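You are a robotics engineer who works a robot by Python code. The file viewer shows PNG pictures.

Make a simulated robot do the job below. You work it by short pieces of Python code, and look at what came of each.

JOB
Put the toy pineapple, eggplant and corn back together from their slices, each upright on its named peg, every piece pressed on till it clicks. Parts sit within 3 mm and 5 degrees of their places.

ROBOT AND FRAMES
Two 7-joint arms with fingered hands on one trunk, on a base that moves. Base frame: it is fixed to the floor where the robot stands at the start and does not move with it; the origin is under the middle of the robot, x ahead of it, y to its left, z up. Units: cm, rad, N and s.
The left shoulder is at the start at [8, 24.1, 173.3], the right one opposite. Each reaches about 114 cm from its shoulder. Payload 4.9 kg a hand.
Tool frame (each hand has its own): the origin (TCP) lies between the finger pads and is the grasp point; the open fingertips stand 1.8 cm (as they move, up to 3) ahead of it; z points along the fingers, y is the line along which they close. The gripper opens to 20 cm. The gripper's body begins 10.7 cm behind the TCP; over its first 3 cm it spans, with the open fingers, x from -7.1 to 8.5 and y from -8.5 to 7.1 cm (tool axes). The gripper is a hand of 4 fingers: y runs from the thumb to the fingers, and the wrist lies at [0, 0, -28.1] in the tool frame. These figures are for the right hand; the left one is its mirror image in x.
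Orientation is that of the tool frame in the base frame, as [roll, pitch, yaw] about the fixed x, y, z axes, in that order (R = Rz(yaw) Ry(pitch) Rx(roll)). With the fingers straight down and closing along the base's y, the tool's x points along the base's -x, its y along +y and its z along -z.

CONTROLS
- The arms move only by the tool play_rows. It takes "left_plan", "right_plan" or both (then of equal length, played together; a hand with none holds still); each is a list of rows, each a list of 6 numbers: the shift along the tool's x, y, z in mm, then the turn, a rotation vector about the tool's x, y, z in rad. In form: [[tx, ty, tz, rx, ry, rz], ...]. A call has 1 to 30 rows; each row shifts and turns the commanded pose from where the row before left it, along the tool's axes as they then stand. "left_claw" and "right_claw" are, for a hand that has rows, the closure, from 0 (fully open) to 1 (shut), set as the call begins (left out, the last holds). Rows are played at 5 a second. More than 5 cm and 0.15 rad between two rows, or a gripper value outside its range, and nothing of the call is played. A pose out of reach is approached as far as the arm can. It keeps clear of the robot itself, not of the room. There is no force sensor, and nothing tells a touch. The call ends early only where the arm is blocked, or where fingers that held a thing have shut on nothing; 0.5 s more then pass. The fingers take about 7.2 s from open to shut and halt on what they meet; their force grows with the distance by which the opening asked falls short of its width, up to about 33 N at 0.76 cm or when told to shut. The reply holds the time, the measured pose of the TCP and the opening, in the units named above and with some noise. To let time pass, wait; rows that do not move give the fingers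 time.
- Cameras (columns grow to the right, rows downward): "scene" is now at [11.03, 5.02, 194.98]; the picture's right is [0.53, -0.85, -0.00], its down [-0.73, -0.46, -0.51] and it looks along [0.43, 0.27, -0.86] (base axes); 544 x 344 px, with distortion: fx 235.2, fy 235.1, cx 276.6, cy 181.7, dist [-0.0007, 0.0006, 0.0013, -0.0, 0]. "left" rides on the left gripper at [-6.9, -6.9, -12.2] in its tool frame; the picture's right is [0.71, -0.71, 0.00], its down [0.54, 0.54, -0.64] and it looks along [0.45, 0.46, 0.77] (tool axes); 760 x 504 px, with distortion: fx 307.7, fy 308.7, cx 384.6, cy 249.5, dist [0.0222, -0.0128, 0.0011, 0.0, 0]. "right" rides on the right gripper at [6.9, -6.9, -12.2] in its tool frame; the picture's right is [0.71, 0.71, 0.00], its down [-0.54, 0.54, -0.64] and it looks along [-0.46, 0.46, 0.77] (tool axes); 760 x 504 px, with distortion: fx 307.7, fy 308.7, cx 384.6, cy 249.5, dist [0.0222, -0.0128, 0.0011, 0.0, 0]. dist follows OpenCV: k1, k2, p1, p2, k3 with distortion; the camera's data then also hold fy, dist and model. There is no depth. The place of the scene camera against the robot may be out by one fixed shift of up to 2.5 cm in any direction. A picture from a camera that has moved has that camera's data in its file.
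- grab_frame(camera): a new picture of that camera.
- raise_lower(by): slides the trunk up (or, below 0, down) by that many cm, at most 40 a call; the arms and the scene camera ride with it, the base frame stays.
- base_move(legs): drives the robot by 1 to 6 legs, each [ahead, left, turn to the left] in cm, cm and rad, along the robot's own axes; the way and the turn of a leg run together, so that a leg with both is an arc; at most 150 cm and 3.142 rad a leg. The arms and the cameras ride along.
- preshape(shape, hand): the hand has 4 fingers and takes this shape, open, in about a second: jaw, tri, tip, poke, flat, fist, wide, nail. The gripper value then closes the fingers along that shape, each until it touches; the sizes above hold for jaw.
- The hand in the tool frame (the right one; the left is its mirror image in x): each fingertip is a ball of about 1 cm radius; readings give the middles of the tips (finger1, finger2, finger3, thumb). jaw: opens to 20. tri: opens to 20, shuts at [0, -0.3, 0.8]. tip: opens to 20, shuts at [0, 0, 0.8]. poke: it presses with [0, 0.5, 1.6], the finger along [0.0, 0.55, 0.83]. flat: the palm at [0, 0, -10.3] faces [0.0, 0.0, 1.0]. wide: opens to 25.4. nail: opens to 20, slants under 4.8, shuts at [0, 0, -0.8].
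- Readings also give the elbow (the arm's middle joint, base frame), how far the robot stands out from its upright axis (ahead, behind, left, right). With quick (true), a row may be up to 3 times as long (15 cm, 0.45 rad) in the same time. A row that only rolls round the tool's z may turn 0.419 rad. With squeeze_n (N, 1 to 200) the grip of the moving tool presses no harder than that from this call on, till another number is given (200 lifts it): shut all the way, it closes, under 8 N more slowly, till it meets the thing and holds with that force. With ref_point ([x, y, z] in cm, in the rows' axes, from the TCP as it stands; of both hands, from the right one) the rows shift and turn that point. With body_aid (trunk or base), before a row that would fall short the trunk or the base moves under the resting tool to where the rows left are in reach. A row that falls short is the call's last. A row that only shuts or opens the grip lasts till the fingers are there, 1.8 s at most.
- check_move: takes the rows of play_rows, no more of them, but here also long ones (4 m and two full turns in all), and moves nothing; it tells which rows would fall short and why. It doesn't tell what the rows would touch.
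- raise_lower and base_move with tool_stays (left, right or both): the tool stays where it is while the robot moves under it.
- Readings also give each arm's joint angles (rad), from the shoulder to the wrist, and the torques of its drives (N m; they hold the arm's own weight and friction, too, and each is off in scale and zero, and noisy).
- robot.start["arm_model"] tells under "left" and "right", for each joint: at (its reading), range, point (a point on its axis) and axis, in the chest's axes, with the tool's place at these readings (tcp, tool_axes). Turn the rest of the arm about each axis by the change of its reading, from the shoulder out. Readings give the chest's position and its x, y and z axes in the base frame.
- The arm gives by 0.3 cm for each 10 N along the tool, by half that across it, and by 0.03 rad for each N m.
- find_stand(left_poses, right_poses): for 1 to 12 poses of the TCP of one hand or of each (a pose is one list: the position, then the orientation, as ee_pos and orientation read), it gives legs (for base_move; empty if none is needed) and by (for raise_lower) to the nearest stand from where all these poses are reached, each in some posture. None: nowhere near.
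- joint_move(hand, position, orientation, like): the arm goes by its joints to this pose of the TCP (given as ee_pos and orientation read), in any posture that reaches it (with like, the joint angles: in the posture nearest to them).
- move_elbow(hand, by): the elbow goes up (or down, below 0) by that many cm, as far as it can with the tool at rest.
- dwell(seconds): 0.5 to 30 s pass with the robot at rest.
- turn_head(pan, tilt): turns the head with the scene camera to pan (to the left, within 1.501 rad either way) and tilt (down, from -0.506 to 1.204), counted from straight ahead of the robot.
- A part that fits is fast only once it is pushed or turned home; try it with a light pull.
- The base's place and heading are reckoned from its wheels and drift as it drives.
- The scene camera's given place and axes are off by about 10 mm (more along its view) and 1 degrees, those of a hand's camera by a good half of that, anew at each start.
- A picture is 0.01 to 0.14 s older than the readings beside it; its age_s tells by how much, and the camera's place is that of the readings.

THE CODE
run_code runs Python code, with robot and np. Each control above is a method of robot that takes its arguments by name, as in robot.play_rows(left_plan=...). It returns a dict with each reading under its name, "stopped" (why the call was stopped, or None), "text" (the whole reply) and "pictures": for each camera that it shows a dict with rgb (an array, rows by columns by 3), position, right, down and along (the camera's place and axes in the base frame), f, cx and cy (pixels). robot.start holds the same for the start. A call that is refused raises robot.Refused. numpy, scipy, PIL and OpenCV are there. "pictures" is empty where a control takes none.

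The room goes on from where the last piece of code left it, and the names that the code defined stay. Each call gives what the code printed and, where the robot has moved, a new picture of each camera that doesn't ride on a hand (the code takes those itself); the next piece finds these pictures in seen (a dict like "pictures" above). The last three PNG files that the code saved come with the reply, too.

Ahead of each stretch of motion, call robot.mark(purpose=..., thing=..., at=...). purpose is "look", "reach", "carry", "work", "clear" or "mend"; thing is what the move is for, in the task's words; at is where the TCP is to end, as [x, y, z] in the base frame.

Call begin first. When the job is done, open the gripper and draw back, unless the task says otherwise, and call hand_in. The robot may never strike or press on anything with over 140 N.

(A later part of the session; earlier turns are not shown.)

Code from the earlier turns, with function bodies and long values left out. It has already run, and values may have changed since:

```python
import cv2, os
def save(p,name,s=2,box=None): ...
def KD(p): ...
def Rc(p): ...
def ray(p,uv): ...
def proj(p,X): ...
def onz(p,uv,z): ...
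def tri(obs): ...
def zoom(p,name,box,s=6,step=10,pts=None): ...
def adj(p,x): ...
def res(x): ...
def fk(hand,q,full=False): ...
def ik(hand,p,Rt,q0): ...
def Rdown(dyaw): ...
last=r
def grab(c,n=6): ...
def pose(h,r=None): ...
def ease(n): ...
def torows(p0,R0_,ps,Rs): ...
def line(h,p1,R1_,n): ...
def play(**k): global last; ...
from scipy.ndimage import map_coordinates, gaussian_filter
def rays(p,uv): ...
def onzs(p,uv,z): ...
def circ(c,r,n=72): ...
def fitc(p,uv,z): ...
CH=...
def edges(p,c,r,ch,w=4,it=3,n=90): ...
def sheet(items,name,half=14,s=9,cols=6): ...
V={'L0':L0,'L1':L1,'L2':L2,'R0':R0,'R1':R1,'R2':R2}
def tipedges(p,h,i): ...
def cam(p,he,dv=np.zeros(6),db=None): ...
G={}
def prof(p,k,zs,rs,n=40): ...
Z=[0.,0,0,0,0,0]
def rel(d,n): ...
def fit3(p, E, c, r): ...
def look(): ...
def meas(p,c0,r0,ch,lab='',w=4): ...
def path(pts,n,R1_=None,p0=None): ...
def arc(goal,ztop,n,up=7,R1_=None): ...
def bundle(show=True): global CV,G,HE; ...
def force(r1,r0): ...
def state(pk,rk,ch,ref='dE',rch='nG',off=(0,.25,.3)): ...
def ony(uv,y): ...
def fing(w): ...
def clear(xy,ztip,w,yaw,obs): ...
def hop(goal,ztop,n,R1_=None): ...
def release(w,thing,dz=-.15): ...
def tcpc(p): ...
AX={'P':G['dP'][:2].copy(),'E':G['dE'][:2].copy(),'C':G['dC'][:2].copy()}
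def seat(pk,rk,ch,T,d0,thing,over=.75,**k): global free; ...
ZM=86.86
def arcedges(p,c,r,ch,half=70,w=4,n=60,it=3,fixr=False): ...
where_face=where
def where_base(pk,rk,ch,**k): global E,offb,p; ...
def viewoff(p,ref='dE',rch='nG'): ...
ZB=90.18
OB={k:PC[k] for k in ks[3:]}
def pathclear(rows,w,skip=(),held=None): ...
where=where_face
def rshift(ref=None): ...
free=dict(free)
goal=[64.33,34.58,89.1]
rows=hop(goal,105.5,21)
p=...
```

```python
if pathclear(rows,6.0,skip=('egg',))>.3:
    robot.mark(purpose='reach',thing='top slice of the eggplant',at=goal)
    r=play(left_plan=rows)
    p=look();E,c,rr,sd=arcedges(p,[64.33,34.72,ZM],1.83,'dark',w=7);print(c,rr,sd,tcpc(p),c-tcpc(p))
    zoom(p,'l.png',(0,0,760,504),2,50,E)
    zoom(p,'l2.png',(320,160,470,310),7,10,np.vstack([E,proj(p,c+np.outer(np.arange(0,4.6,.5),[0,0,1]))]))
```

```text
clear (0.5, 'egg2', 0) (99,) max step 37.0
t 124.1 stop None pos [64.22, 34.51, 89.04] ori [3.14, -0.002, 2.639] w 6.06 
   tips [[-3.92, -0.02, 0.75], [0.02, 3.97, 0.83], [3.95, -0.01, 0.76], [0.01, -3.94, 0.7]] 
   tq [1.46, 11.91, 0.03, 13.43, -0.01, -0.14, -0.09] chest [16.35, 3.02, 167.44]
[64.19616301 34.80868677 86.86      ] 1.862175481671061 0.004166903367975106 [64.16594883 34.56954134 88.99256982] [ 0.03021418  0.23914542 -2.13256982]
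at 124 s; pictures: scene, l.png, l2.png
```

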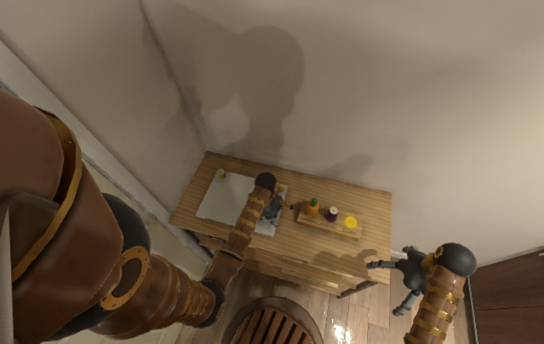

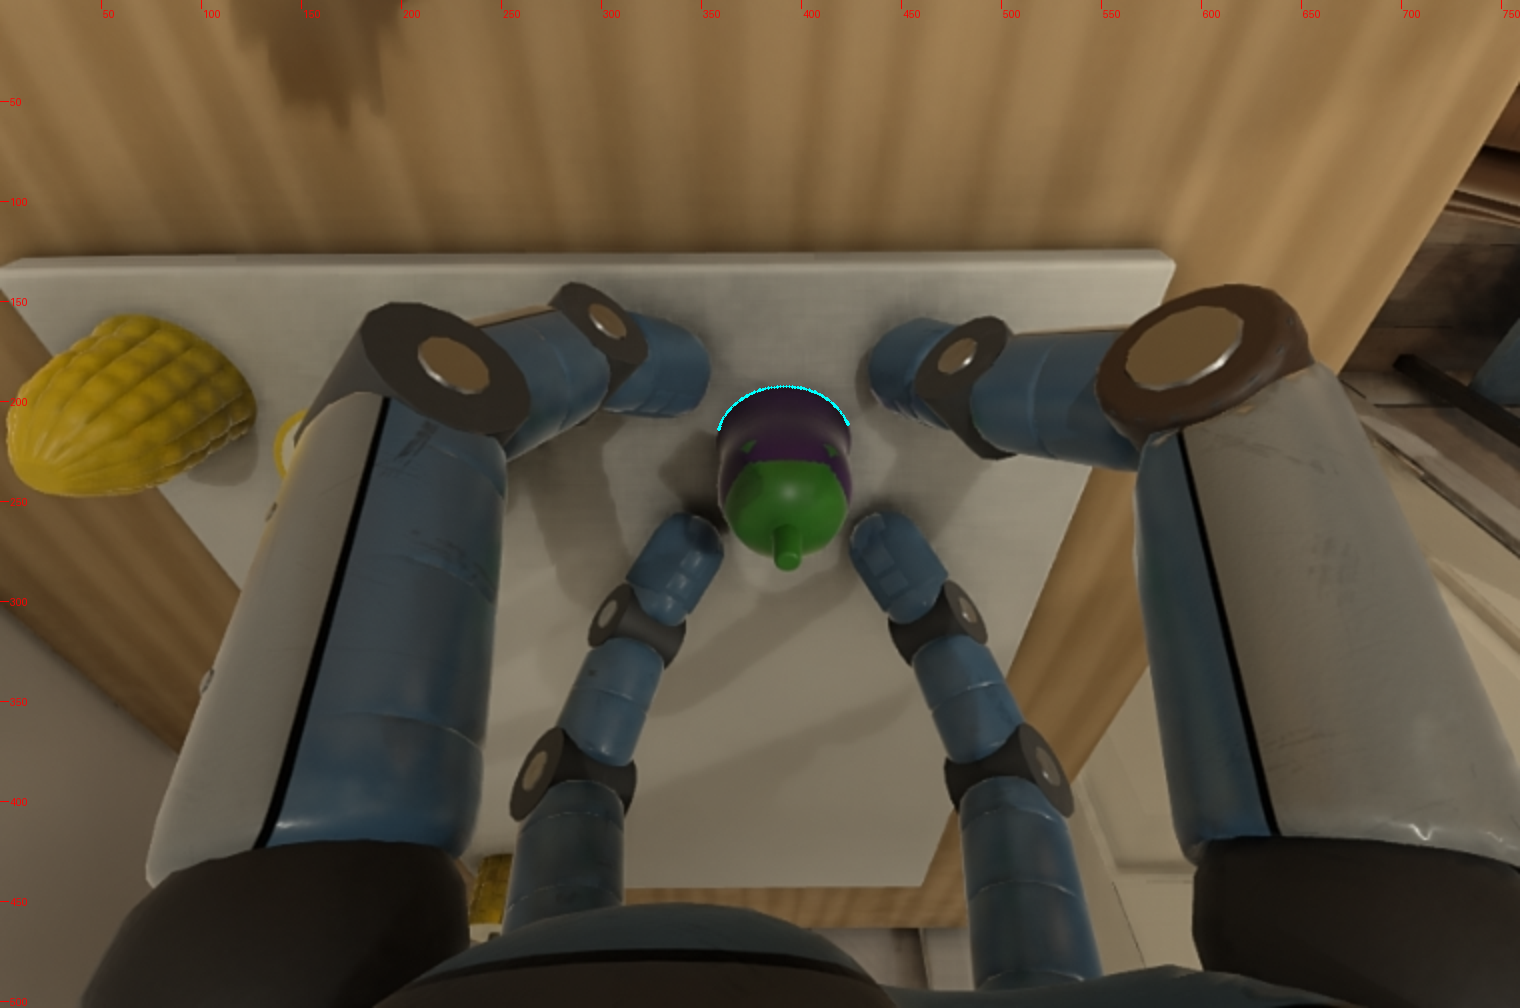

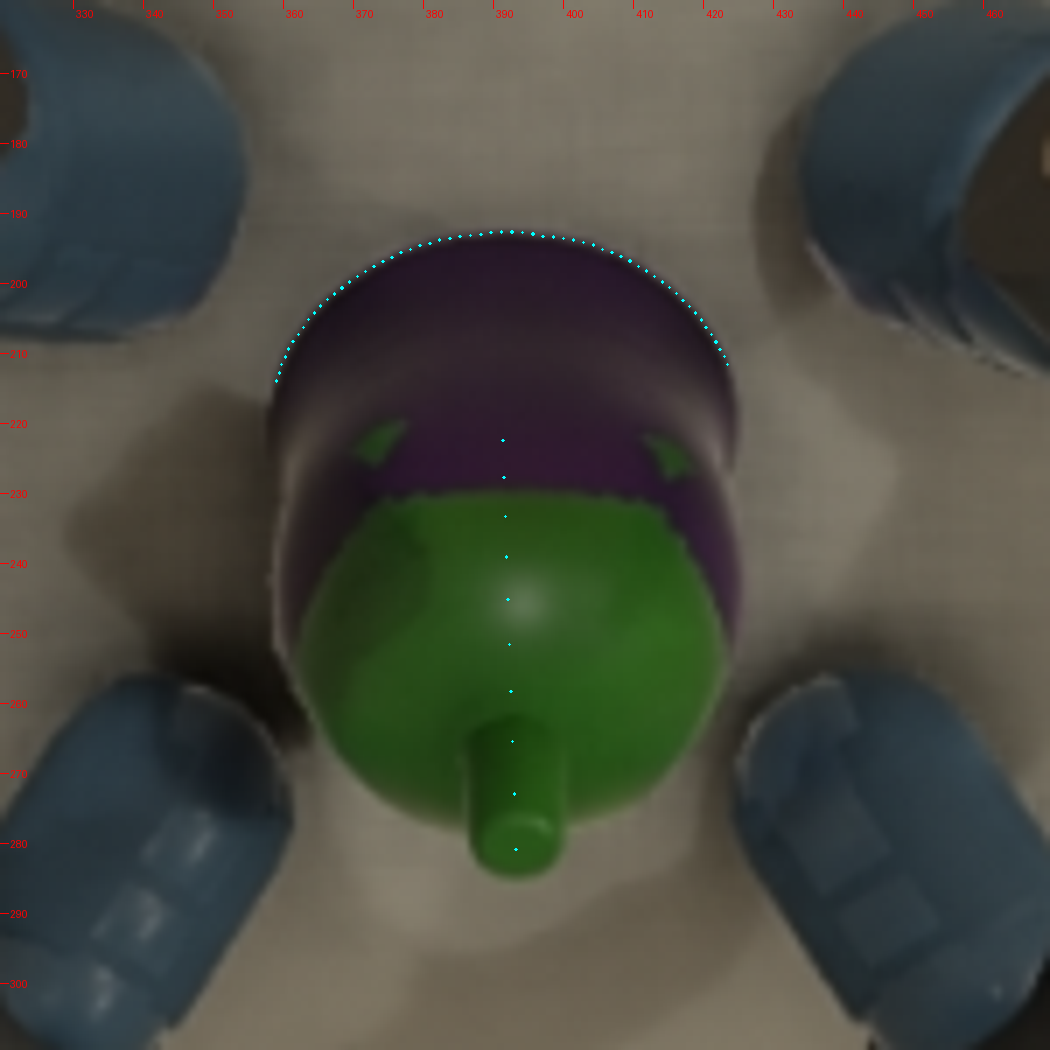

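```python
pC3=p;OB.pop('E3');offb=c-tcpc(p)
r=play(left_plan=rel([.04,.05,0],1)+[Z]*6,left_claw=1)
def tipc():
    t=np.array(last['left_fingertips']);R_=pose('left')[1];return R_@np.array([(t[0,0]+t[2,0])/2+.09,(t[1,1]+t[3,1])/2+.1,0])
p=look();E,c,rr,sd=arcedges(p,tcpc(p)+offb,1.84,'dark',half=25,fixr=True,w=8);offb=c-tcpc(p);print(offb,sd,tipc())
zoom(p,'l1.png',(320,160,470,310),6,10,np.vstack([E,proj(p,c+np.outer(np.arange(0,4.6,.5),[0,0,1]))]))
goal=[float(a) for a in np.array([*AX['E2'],96.83+6])-offb];rows=hop(goal,107,20)
if last['left_grip_width']>2.5 and pathclear(rows,3,held=(1.9,2.3))>1:
    robot.mark(purpose='carry',thing='top slice of the eggplant',at=goal)
    r=play(left_plan=rows)
    p=look();E,c,rr,sd=arcedges(p,tcpc(p)+offb,1.84,'dark',half=25,fixr=True,w=8);offb=c-tcpc(p);print(c,offb,sd,tipc())
    E2,c2,d3,t=meas(p,[*AX['E2'],96.83],G['E2'][3],'G','E2',w=6);print('d',c2-c,d3-c,viewoff(p,'dC','Y'))
    zoom(p,'l2.png',(320,130,470,310),6,10,np.vstack([E,E2,proj(p,c+np.outer(np.arange(0,4.6,.5),[0,0,1]))]))
```

```text
t 127.0 stop None pos [64.25, 34.55, 89.01] ori [3.14, -0.002, 2.639] w 2.75 
   tips [[-2.29, 0.03, 0.76], [0.01, 2.29, 0.76], [2.19, -0.03, 0.8], [-0.03, -2.22, 0.69]] 
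   tq [0.32, 13.18, -0.03, 13.92, -0.03, -0.17, 0.0] chest [16.34, 3.02, 167.44]
[-0.00205262  0.22107277 -2.13256982] 0.00880985341153251 [0.02997629 0.13757302 0.00029501]
clear (2.9, 'C1', 0) (3.0, 'crown', 14) max step 34.0
t 131.5 stop None pos [77.75, 9.68, 105.02] ori [3.14, -0.002, 2.639] w 2.76 
   tips [[-2.29, 0.03, 0.76], [0.01, 2.29, 0.76], [2.27, 0.03, 0.81], [-0.03, -2.22, 0.69]] 
   tq [0.91, 25.99, 1.03, 13.43, 0.14, 0.0, -0.06] chest [16.49, 2.87, 167.3]
[ 77.74400156   9.92182367 102.78517795] [ 0.13025068  0.19958767 -2.13256982] 0.05680513579710255 [-0.0050771   0.15684095  0.00037501]
E2 L53 flat [77.82  9.81 96.83] 1.712 0.006 89 | 3d [77.8   9.87 96.69] tilt deg [-0.2 -0.3] 0.006 rel [ 0.05  0.19 -8.33]
dC L53 flat [79.96  1.15 90.18] 2.799 0.006 46 | 3d [79.93  1.2  90.03] tilt deg [-2.2  4.9] 0.005 rel [  2.18  -8.48 -14.99]
d [ 0.07451643 -0.11294997 -5.95517795] [ 0.05386699 -0.05012501 -6.09309844] [-0.01481112  0.0056688  -0.16947336]
at 131 s; pictures: scene, l1.png, l2.png
```

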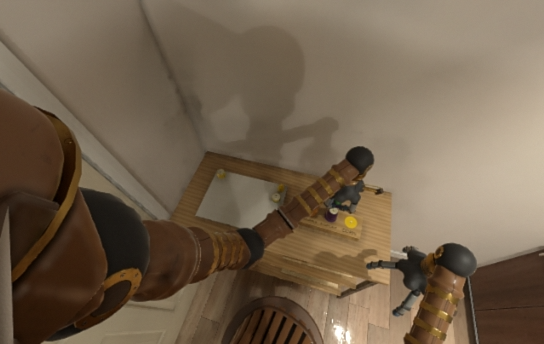

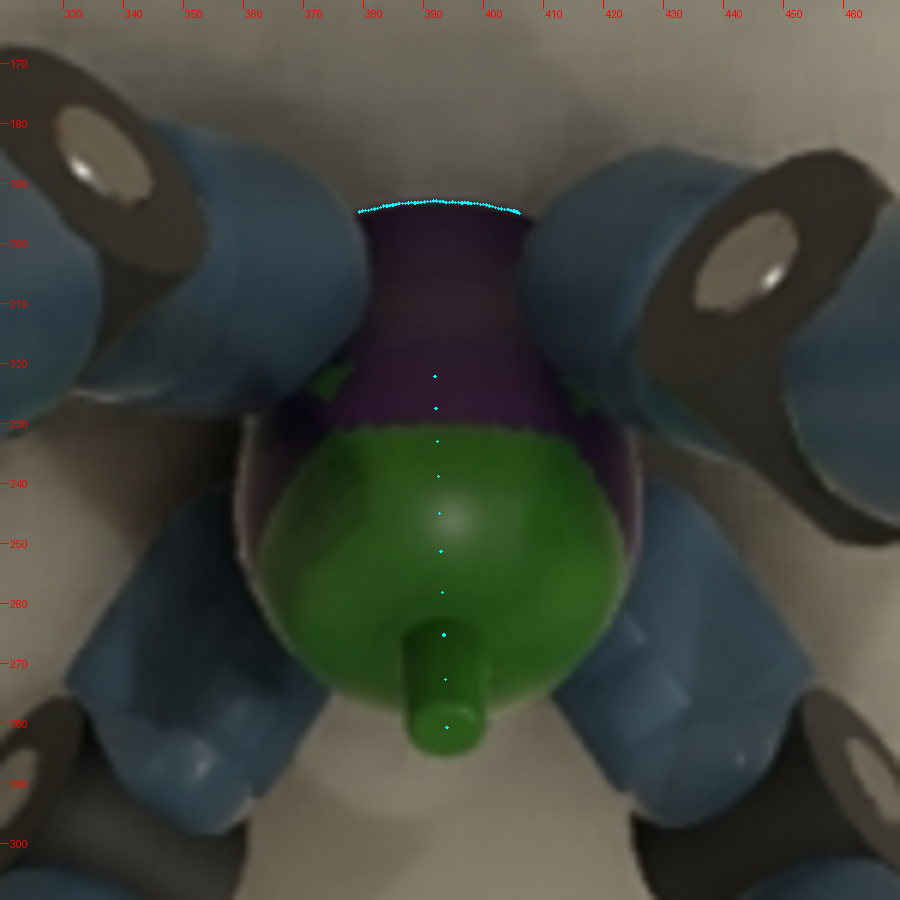

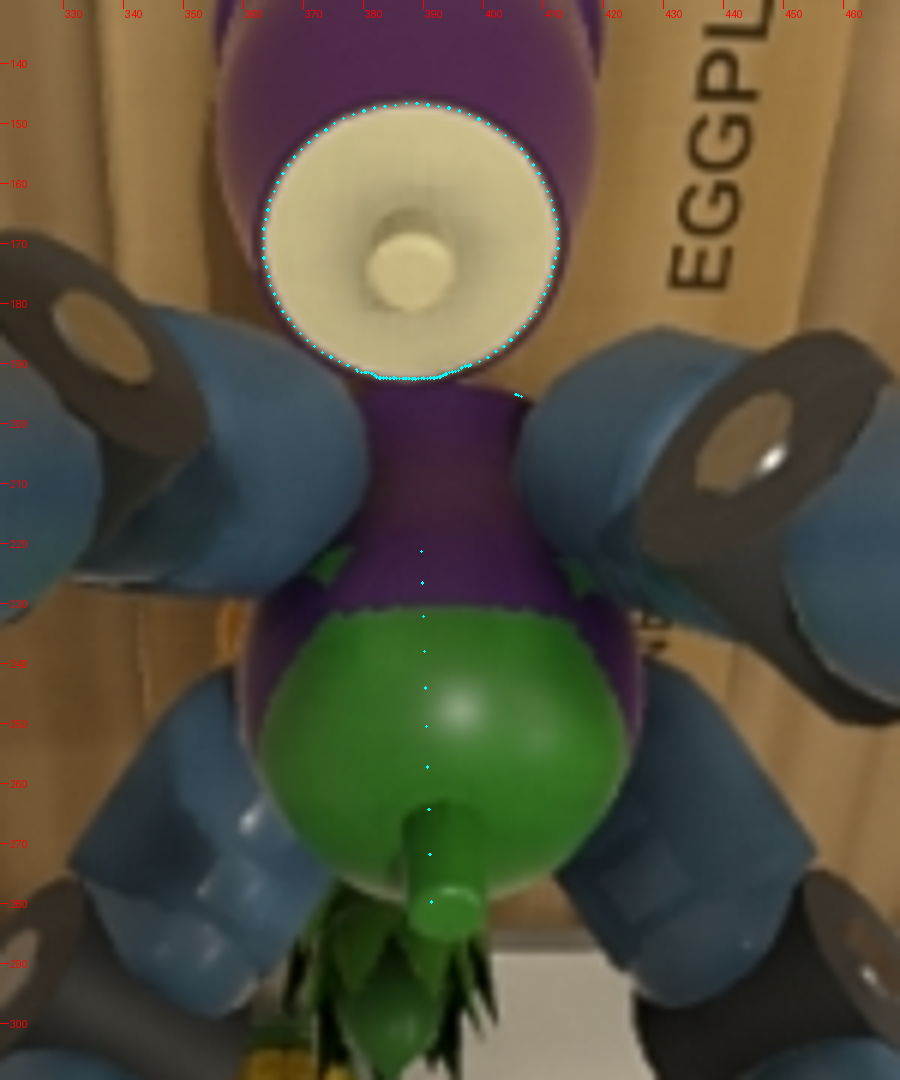

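```python
def where_tpl(pk,rk,ch,**k):
    global p
    p=look();x0,y0,x1,y1=BOX
    a,b=[gaussian_filter(TF(q['rgb'].astype(np.float32)),.7)[y0:y1,x0:x1].astype(np.float32) for q in(PREF,p)]
    M=np.eye(2,3,dtype=np.float32);cc,M=cv2.findTransformECC(a,b,M,cv2.MOTION_TRANSLATION,(3,60,1e-6),None,1)
    o=offb+p['right']*M[0,2]/21+np.array([0,0,M[1,2]/13.5]);m=tcpc(p)+o-viewoff(p,**k)
    print('  base in model frame',m.round(3),'shift',M[:,2].round(2),round(cc,2),'F',force(last,free).round(1));return m,np.zeros(2)
def seat(pk,rk,ch,T,d0,thing,over=.85,**k):
    global free
    P_=pose('left')[0];f0=last
    robot.mark(purpose='carry',thing=thing,at=[float(a) for a in P_+d0])
    play(left_plan=rel(d0,5));free=dict(last);free['left_joint torques']=(np.array(last['left_joint torques'])+f0['left_joint torques'])/2
    m,t=where(pk,rk,ch,**k);d=T-m;print('to go',d)
    if np.hypot(*d[:2])<.25 and -1.8<d[2]<-.8 and np.abs(t).max()<.035:
        robot.mark(purpose='work',thing=thing,at=[float(a) for a in pose('left')[0]+d])
        play(left_plan=rel([d[0],d[1],-.2],1)+rel([0,0,d[2]+.2-over],5))
        m,t=where(pk,rk,ch,**k);print('left',T-m)
        if np.linalg.norm(T-m)<.2:
            play(left_plan=rel([0,0,over+(m[2]-T[2])*.5+.2],4));m2,t=where(pk,rk,ch,**k);print('pull moved',m2-m)
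    zoom(p,'l.png',(200,0,580,330),3.5,50)
PREF=p;BOX=(364,224,422,262);TF=lambda I:I[...,1]/(I.sum(-1)+10);offb=np.array([0,.19,-2.06]);where=where_tpl
seat('E3',0,0,np.array([*AX['E2'],96.83]),np.array([.19,-.04,-5.0]),'top slice of the eggplant',ref='dC',rch='Y')
```

```text
t 133.0 stop None pos [77.95, 9.63, 100.08] ori [3.14, -0.002, 2.639] w 2.75 
   tips [[-2.29, 0.03, 0.76], [0.01, 2.29, 0.76], [2.27, 0.03, 0.81], [-0.03, -2.22, 0.69]] 
   tq [0.22, 24.85, 1.69, 13.82, 0.12, -0.16, 0.03] chest [16.5, 2.87, 167.3]
dC L54 flat [80.09  1.2  90.18] 2.807 0.005 48 | 3d [80.08  1.19 90.19] tilt deg [-2.  -0.4] 0.005 rel [ 2.13 -8.44 -9.89]
  base in model frame [77.922  9.848 98.021] shift [ 0.05 -0.25] 0.99 F [ 0.4 -0.1  0.1]
to go [-0.12197179  0.02201259 -1.19147618]
t 134.3 stop None pos [77.85, 9.65, 98.72] ori [3.14, -0.001, 2.639] w 2.76 
   tips [[-2.29, 0.03, 0.76], [0.01, 2.29, 0.76], [2.27, 0.03, 0.81], [-0.03, -2.22, 0.69]] 
   tq [0.03, 16.62, 0.84, 6.67, 0.24, 0.52, -0.01] chest [16.2, 2.89, 167.33]
dC L55 flat [80.2   1.19 90.18] 2.811 0.004 48 | 3d [80.19  1.2  90.16] tilt deg [-0.4  1.7] 0.004 rel [ 2.34 -8.45 -8.56]
  base in model frame [77.805  9.918 96.716] shift [0.2  0.04] 1.0 F [-1.9  1.1 18.4]
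left [-0.00451456 -0.04763133  0.11363957]
t 135.3 stop None pos [77.85, 9.74, 98.81] ori [3.141, -0.005, 2.64] w 2.73 
   tips [[-2.29, 0.03, 0.76], [0.01, 2.29, 0.76], [2.27, 0.03, 0.81], [-0.03, -2.22, 0.69]] 
   tq [0.79, 27.15, 0.96, 16.5, 0.29, -0.12, -0.03] chest [16.5, 2.96, 167.37]
dC L56 flat [80.07  1.22 90.18] 2.811 0.005 48 | 3d [80.06  1.21 90.21] tilt deg [-2.   0.2] 0.005 rel [ 2.21 -8.53 -8.6 ]
  base in model frame [77.779  9.901 96.743] shift [ 0.34 -0.63] 0.99 F [ 0.6  0.4 -5.1]
pull moved [-0.02547847 -0.01689139  0.02693445]
at 135 s; pictures: scene, l.png
```

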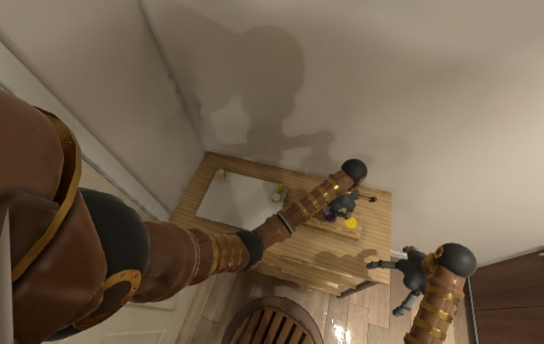

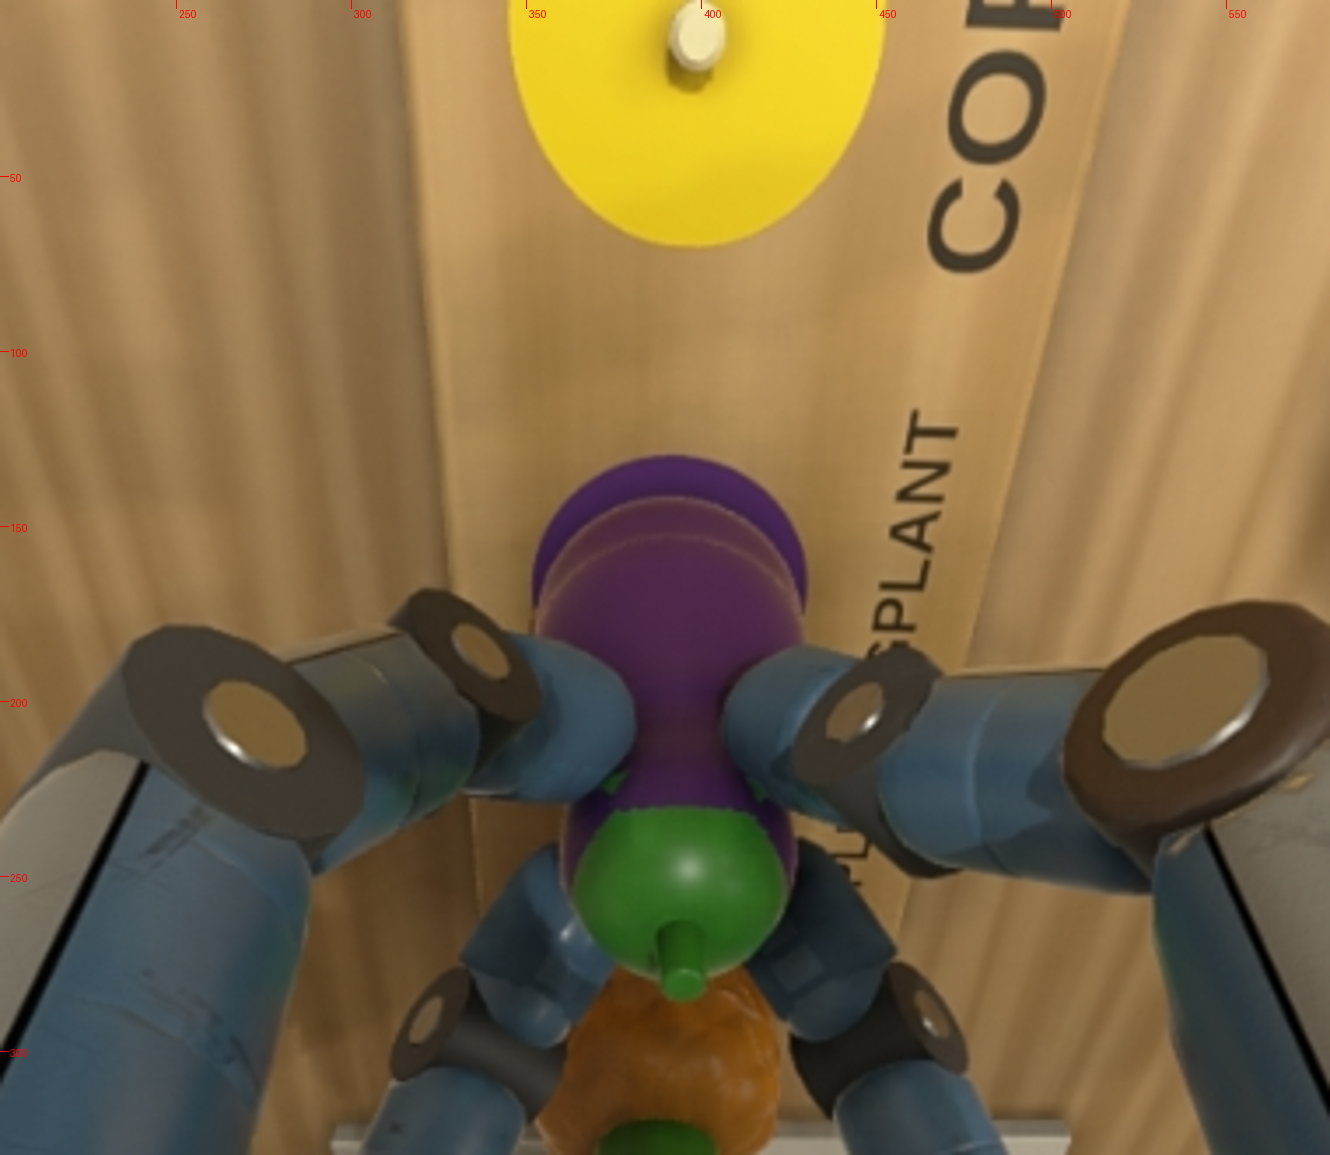

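```python
OB['egg2']=(*AX['E'],2.1,96.9);OB['egg3']=(*AX['E2'],1.65,100.2);OB['stem']=(*AX['E2'],.4,101.4);where=where_face
release(5.5,'top slice of the eggplant',-.2)
goal=[73.42,35.87,89.6];rows=hop(goal,106,19,Rdown(-31))
if last['left_grip_width']>5.1 and pathclear(rows,5.5)>.3:
    robot.mark(purpose='reach',thing='bottom slice of the corn',at=goal)
    r=play(left_plan=rows)
    p=look();E,c,c3,t=meas(p,G['C1'][:3],G['C1'][3],'b','C1',w=7);off=c3-tcpc(p);print(off,tcpc(p))
    meas(p,c,G['C1'][3],'B','C1',w=3)
    zoom(p,'l.png',(0,0,760,504),2,50,E)
```

```text
t 136.6 stop None pos [77.81, 9.71, 98.85] ori [3.138, -0.002, 2.642] w 5.5 
   tips [[-3.75, 0.06, 0.81], [-0.03, 3.7, 0.81], [3.66, 0.0, 0.79], [0.0, -3.69, 0.72]] 
   tq [0.9, 24.41, 0.78, 12.95, 0.16, 0.05, -0.1] chest [16.29, 2.98, 167.24]
clear (0.5, 'C1', 16) (99,) max step 37.0
t 141.1 stop None pos [73.68, 35.81, 89.37] ori [-3.135, 0.002, 2.601] w 5.59 
   tips [[-3.75, 0.06, 0.81], [-0.03, 3.7, 0.81], [3.89, -0.01, 0.83], [0.0, -3.69, 0.72]] 
   tq [0.22, 19.89, -0.25, 14.34, 0.02, -0.1, 0.09] chest [16.33, 3.01, 167.26]
C1 L57 flat [73.38 36.02 90.15] 1.857 0.006 88 | 3d [73.38 36.02 90.15] tilt deg [-0.1  0.1] 0.006 rel [-0.3   0.21  0.78]
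[-0.2734105   0.14050919  0.77286573] [73.65408547 35.87703234 89.380828  ]
C1 L57 flat [73.38 36.02 90.15] 1.858 0.006 90 | 3d [73.38 36.01 90.16] tilt deg [-0.2  0.2] 0.005 rel [-0.3   0.2   0.79]
at 141 s; pictures: scene, l.png
```

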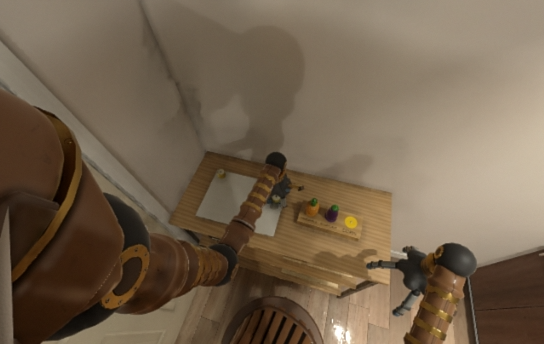

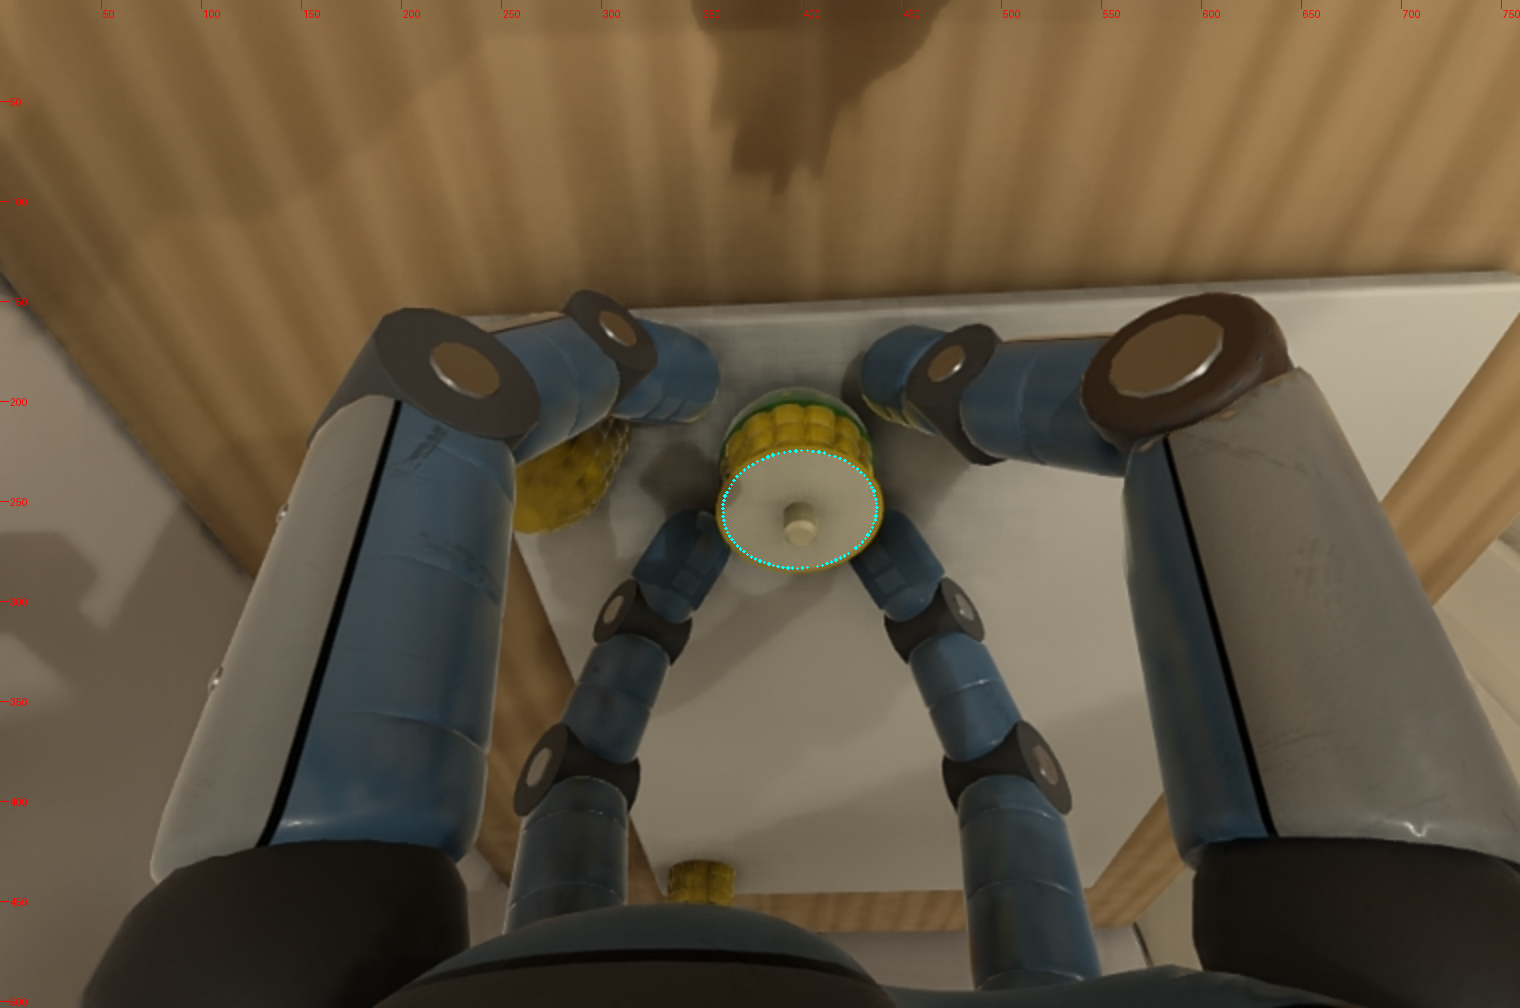

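```python
OB.pop('C1');AX['C']=G['dC'][:2].copy()
r=play(left_plan=line('left',pose('left')[0]+[-.24,0,.1],Rdown(-31),1)+[Z]*4,left_claw=1)
p=look();E,c,c3,t=meas(p,c3,G['C1'][3],'B','C1',w=7);off=c3-tcpc(p);print('in hand',off,tipc())
goal=[float(a) for a in np.array([*AX['C'],100.3])-off];rows=hop(goal,107.3,21)
if 3<last['left_grip_width']<4.2 and np.abs(t).max()<.03 and pathclear(rows,3.8,held=(2.05,2.8))>1:
    robot.mark(purpose='carry',thing='bottom slice of the corn',at=goal)
    r=play(left_plan=rows)
    p=look();E,c,c3,t=meas(p,tcpc(p)+off,G['C1'][3],'B','C1',w=7);off=c3-tcpc(p);print('in hand',off,tipc())
    E2,c,d3,t=meas(p,G['dC'][:3],2.815,'Y','dC',w=8);print('d',c-c3,d3-c3)
    zoom(p,'l.png',(200,0,580,420),3,50,np.vstack([E,E2]))
```

```text
t 142.6 stop None pos [73.37, 35.83, 89.52] ori [3.139, 0.0, 2.593] w 3.54 
   tips [[-2.48, 0.06, 0.72], [0.09, 2.77, 0.63], [2.61, -0.12, 0.72], [0.01, -2.42, 0.72]] 
   tq [0.14, 19.9, 0.46, 14.48, 0.08, -0.06, 0.01] chest [16.34, 3.02, 167.26]
C1 L58 flat [73.33 36.19 90.15] 1.873 0.011 90 | 3d [73.37 36.04 90.32] tilt deg [-0.6  0.7] 0.004 rel [0.   0.21 0.8 ]
in hand [-0.00548322  0.33558372  0.81201019] [0.01115323 0.31547598 0.00071298]
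clear (1.4, 'C3', 0) (2.7, 'C3', 0) max step 41.0
t 147.9 stop None pos [80.0, 0.74, 99.45] ori [3.138, 0.0, 2.593] w 3.61 
   tips [[-2.48, 0.06, 0.72], [-0.01, 2.72, 0.65], [2.65, -0.02, 0.73], [0.01, -2.42, 0.72]] 
   tq [0.38, 29.15, 1.5, 13.06, 0.0, -0.14, 0.02] chest [16.34, 3.0, 167.43]
C1 L59 flat [ 80.01   1.11 100.24] 1.854 0.009 90 | 3d [ 80.02   1.08 100.28] tilt deg [-0.3  0.6] 0.005 rel [0.02 0.34 0.83]
in hand [0.04795685 0.29972199 0.84579781] [-0.01894949  0.30457365  0.00089816]
dC L59 flat [80.    1.05 90.18] 2.799 0.01 66 | 3d [79.99  1.11 90.07] tilt deg [-0.4  0. ] 0.01 rel [-0.01  0.37 -9.38]
d [ -0.01457324  -0.02930165 -10.09560071] [ -0.02979274   0.0226628  -10.21015944]
at 148 s; pictures: scene, l.png
```

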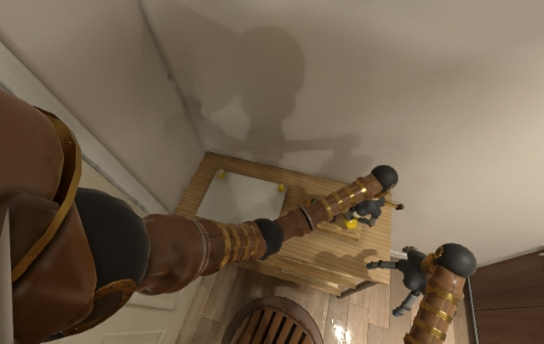

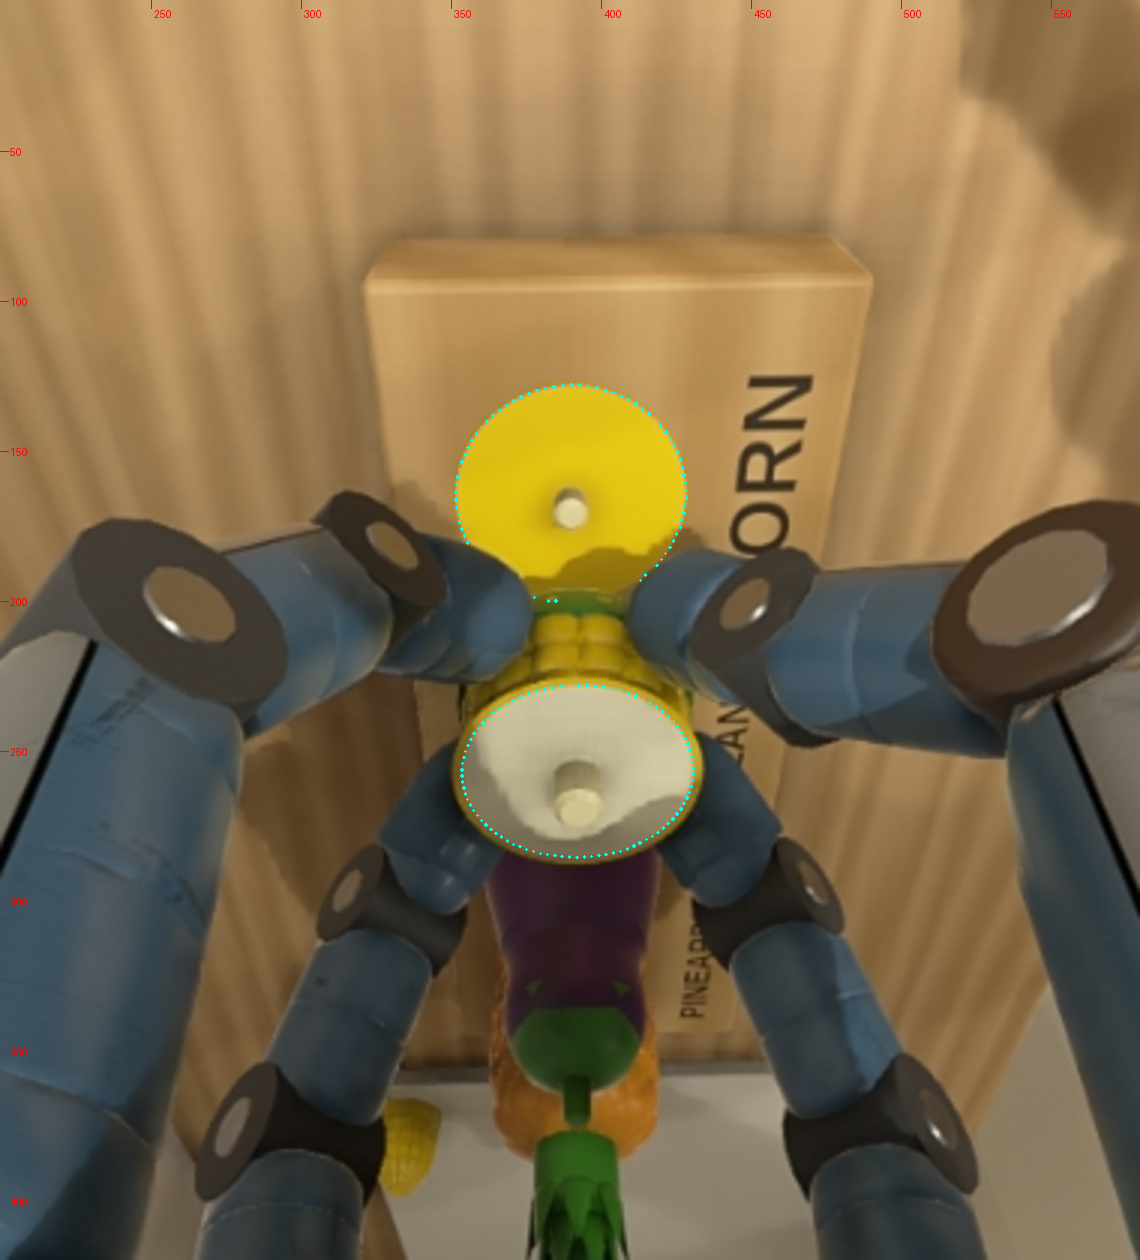

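```python
from scipy.optimize import minimize
BREF=dict(p);BREF['position']=p['position']-np.array([.025,-.07,-.055])
c1=onz(BREF,(321,95),ZB);c2=onz(BREF,(490.5,92.5),ZB);ea=(c2-c1);Wd=np.linalg.norm(ea);ea/=Wd;eb=np.cross([0,0,-1.],ea);print(c1,c2,Wd,eb)
ga,gb=np.meshgrid(np.arange(-.2,Wd+.2,.05),np.arange(-.05,6,.05));GP=c1+ga.reshape(-1,1)*ea+gb.reshape(-1,1)*eb
def hp(q):
    s=22/(q['position'][2]-ZB);Y=np.log(CH['Y'](q['rgb'].astype(float))+20);return gaussian_filter(Y,1.1*s)-gaussian_filter(Y,3.5*s)
def samp(F,U): return map_coordinates(F,[U[:,1],U[:,0]],order=1,mode='nearest')
def vis(U): return (U[:,1]<152)|((U[:,1]<176)&(np.abs(U[:,0]-392)<22))
U0=proj(BREF,GP);A0=samp(hp(BREF),U0);M0=vis(U0)
viewoff_disc=viewoff
def viewoff(p,ref='board',rch=None):
    if ref!='board': return viewoff_disc(p,ref,rch)
    F=hp(p);m=M0&vis(proj(p,GP));X=GP[m];a=A0[m]-A0[m].mean()
    def f(o):
        b=samp(F,proj(p,X+o));b=b-b.mean();return -(a@b)/np.sqrt((a@a)*(b@b))
    o=min([np.array([x,y,0]) for x in(-.2,0,.2) for y in(-.2,0,.2)],key=f)
    s=minimize(f,o,method='Nelder-Mead',options=dict(initial_simplex=np.vstack([o,o+.08*np.eye(3)]),xatol=.002,fatol=1e-5))
    print('  view offset',s.x.round(3),'ncc',round(-s.fun,2));return s.x
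viewoff(p)
seat('C1',G['C1'][3],'B',np.array([*AX['C'],ZB+3.3]),np.array([-.02,0,-5.7]),'bottom slice of the corn')
q=grab('right');zoom(q,'r.png',(340,310,480,400),8)
```

```text
[85.38835992 -2.52815906 90.18      ] [75.01362986 -5.15491689 90.18      ] 10.702097008376942 [-0.24544328  0.96941095  0.        ]
  view offset [ 0.025 -0.07  -0.055] ncc 1.0
t 149.2 stop None pos [80.16, 0.7, 93.74] ori [3.138, -0.001, 2.593] w 3.61 
   tips [[-2.53, -0.03, 0.68], [-0.01, 2.72, 0.65], [2.65, -0.02, 0.73], [0.01, -2.42, 0.72]] 
   tq [0.75, 28.3, 1.85, 13.4, -0.08, 0.07, -0.08] chest [16.34, 2.98, 167.43]
C1 L60 flat [80.15  1.09 94.6 ] 1.851 0.006 84 | 3d [80.14  1.1  94.59] tilt deg [-0.1  0.4] 0.004 rel [-0.02  0.4   0.85]
  view offset [ 0.131 -0.055 -0.081] ncc 0.91
  piece in model frame [80.013  1.154 94.668] in hand [0.05 0.3  0.84] F [-0.4  0.   0.7]
to go [-0.04349959 -0.00415036 -1.18819579]
t 150.8 stop None pos [80.08, 0.79, 92.56] ori [3.138, 0.0, 2.593] w 3.61 
   tips [[-2.46, 0.04, 0.66], [-0.01, 2.8, 0.61], [2.65, -0.02, 0.73], [0.01, -2.42, 0.72]] 
   tq [0.84, 23.65, 1.87, 8.31, -0.16, 1.76, -0.03] chest [16.17, 2.95, 167.38]
C1 L61 flat [79.99  1.16 93.38] 1.866 0.005 87 | 3d [80.01  1.11 93.43] tilt deg [0. 0.] 0.005 rel [-0.07  0.32  0.87]
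  view offset [ 0.027 -0.049 -0.003] ncc 0.88
  piece in model frame [79.978  1.163 93.438] in hand [0.03 0.31 0.89] F [-6.   2.6 16.7]
left [-0.00832412 -0.01335157  0.04216437]
t 152.1 stop None pos [80.1, 0.7, 92.58] ori [3.139, -0.001, 2.593] w 3.58 
   tips [[-2.46, 0.04, 0.66], [0.14, 2.78, 0.67], [2.7, -0.04, 0.68], [0.01, -2.42, 0.72]] 
   tq [0.53, 33.83, 2.85, 16.72, 0.04, 0.07, -0.02] chest [16.55, 3.03, 167.37]
C1 L62 flat [79.97  1.08 93.52] 1.843 0.007 87 | 3d [79.96  1.13 93.47] tilt deg [-0.1  0.4] 0.006 rel [-0.14  0.43  0.89]
  view offset [-0.012 -0.043  0.052] ncc 0.88
  piece in model frame [79.97   1.173 93.418] in hand [0.02 0.31 0.84] F [-0.2  0.3 -8.3]
pull moved [-0.00847856  0.00964541 -0.01977977]
at 152 s; pictures: scene, l.png, r.png
```

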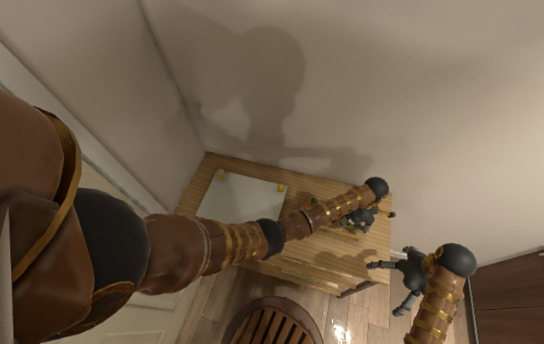

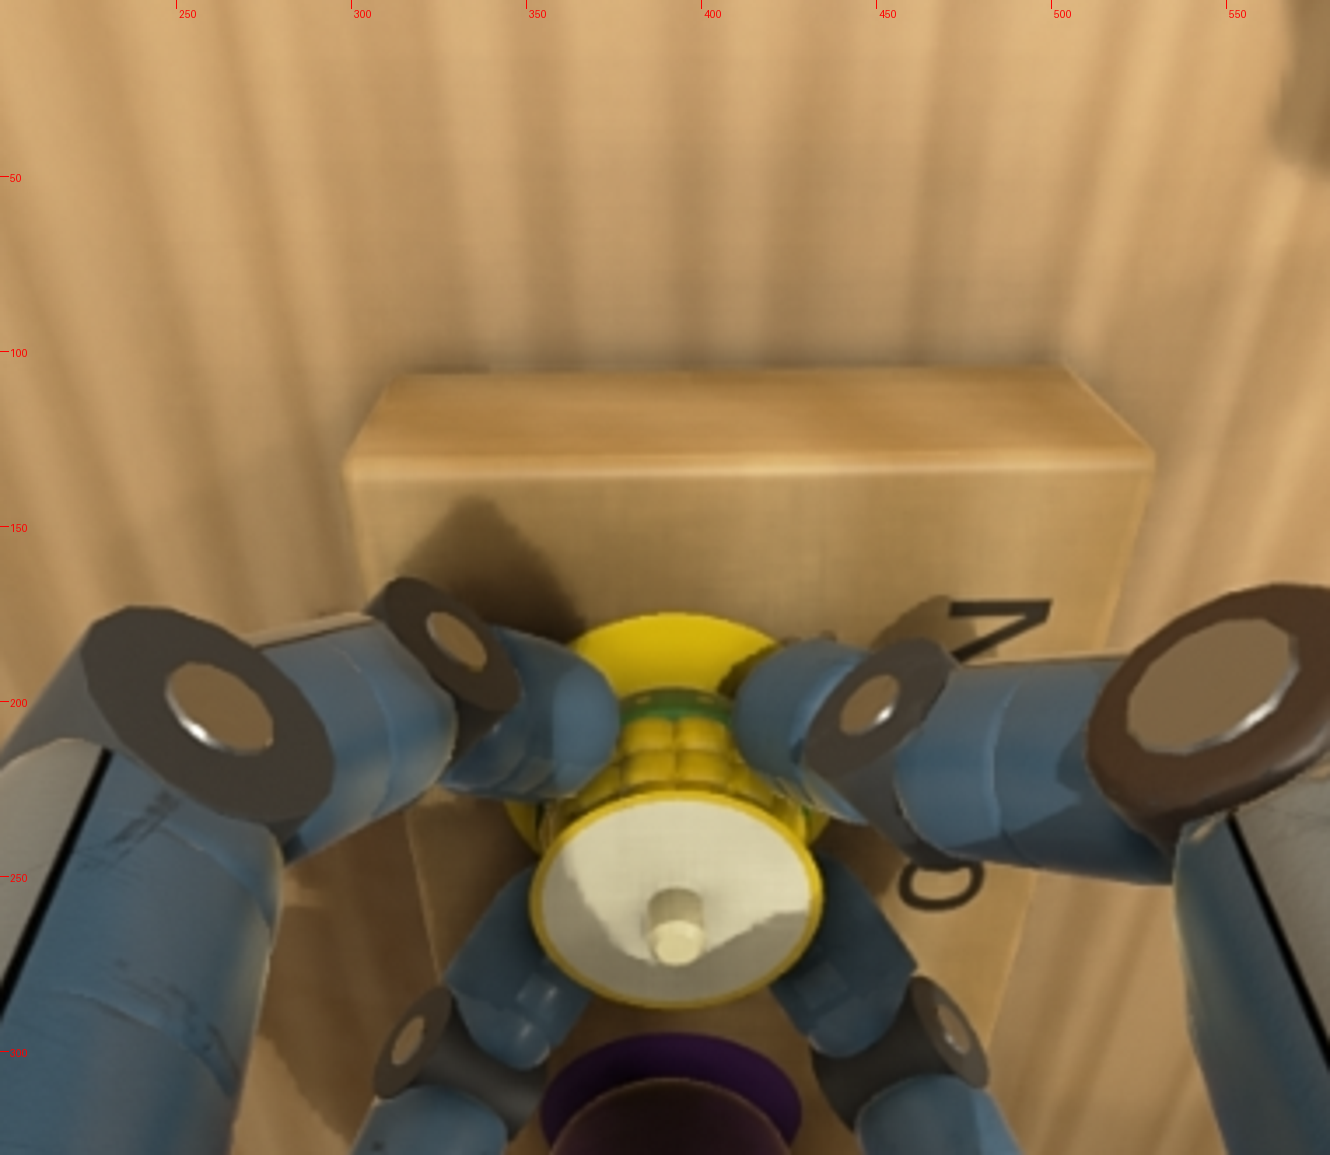

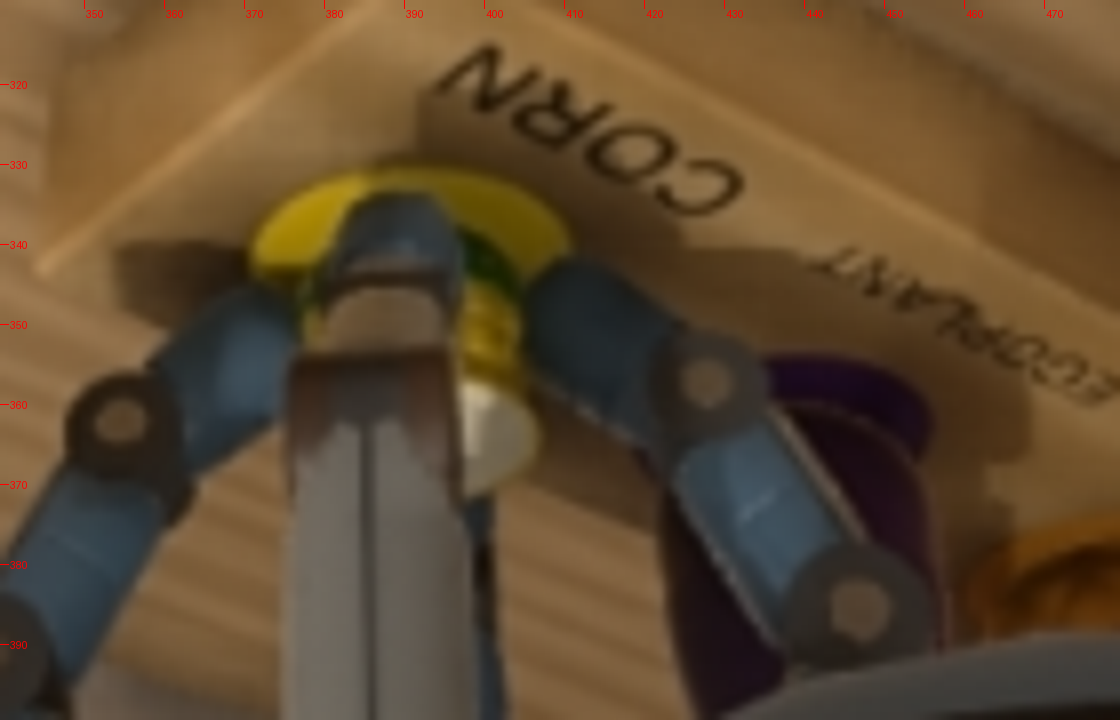

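```python
OB['corn']=(*AX['C'],2.05,94.1)
def ease(n):
    t=np.arange(1,n+1)/n
    if n<24: return t*t*(3-2*t)
    u=np.linspace(0,1,500);v=np.sin(np.pi/2*np.minimum(1,np.minimum(u,1-u)/.33));s=np.cumsum(v);s=(s-s[0])/(s[-1]-s[0]);return np.interp(t,u,s)
release(5.6,'bottom slice of the corn',-.25)
goal=[70.66,67.13,89.4];rows=hop(goal,105.5,30)
ck=robot.check_move(left_plan=rows)['text'];print(ck)
if last['left_grip_width']>5.2 and pathclear(rows,5.6,skip=('corn',))>.3 and 'every row' in ck:
    robot.mark(purpose='reach',thing='middle slice of the corn',at=goal)
    r=play(left_plan=rows)
    p=look();E,c,c3,t=meas(p,G['C2'][:3],G['C2'][3],'B','C2',w=8);off=c3-tcpc(p);print(off,tcpc(p))
    zoom(p,'l.png',(0,0,760,504),2,50,E)
```

```text
t 153.2 stop None pos [80.14, 0.65, 92.56] ori [3.138, 0.0, 2.593] w 5.81 
   tips [[-3.62, 0.01, 0.85], [-0.01, 3.89, 0.69], [3.82, 0.08, 0.7], [0.05, -3.74, 0.75]] 
   tq [0.83, 28.81, 1.2, 13.77, 0.07, -0.14, 0.04] chest [16.38, 2.94, 167.31]
every row is in reach
left fingertips at the last pose, as now bent (base frame): [[73.6, 65.3, 88.5], [72.4, 70.5, 88.6], [67.2, 69.2, 88.6], [68.5, 64.0, 88.6]]
clear (0.7, 'C2', 27) (99,) max step 40.0
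t 160.1 stop None pos [70.34, 67.25, 89.22] ori [3.139, 0.0, 2.593] w 5.63 
   tips [[-3.72, 0.01, 0.81], [-0.03, 3.82, 0.78], [3.87, 0.02, 0.82], [-0.05, -3.86, 0.79]] 
   tq [0.16, 29.04, -0.33, 13.88, 0.01, 0.01, -0.07] chest [16.39, 3.29, 167.22]
C2 L63 flat [70.6  67.3  90.19] 1.677 0.007 81 | 3d [70.55 67.49 89.96] tilt deg [-0.1 -0.2] 0.006 rel [0.21 0.24 0.74]
[0.18090501 0.25848684 0.6093574 ] [70.36961932 67.23302258 89.34678855]
at 160 s; pictures: scene, l.png
```

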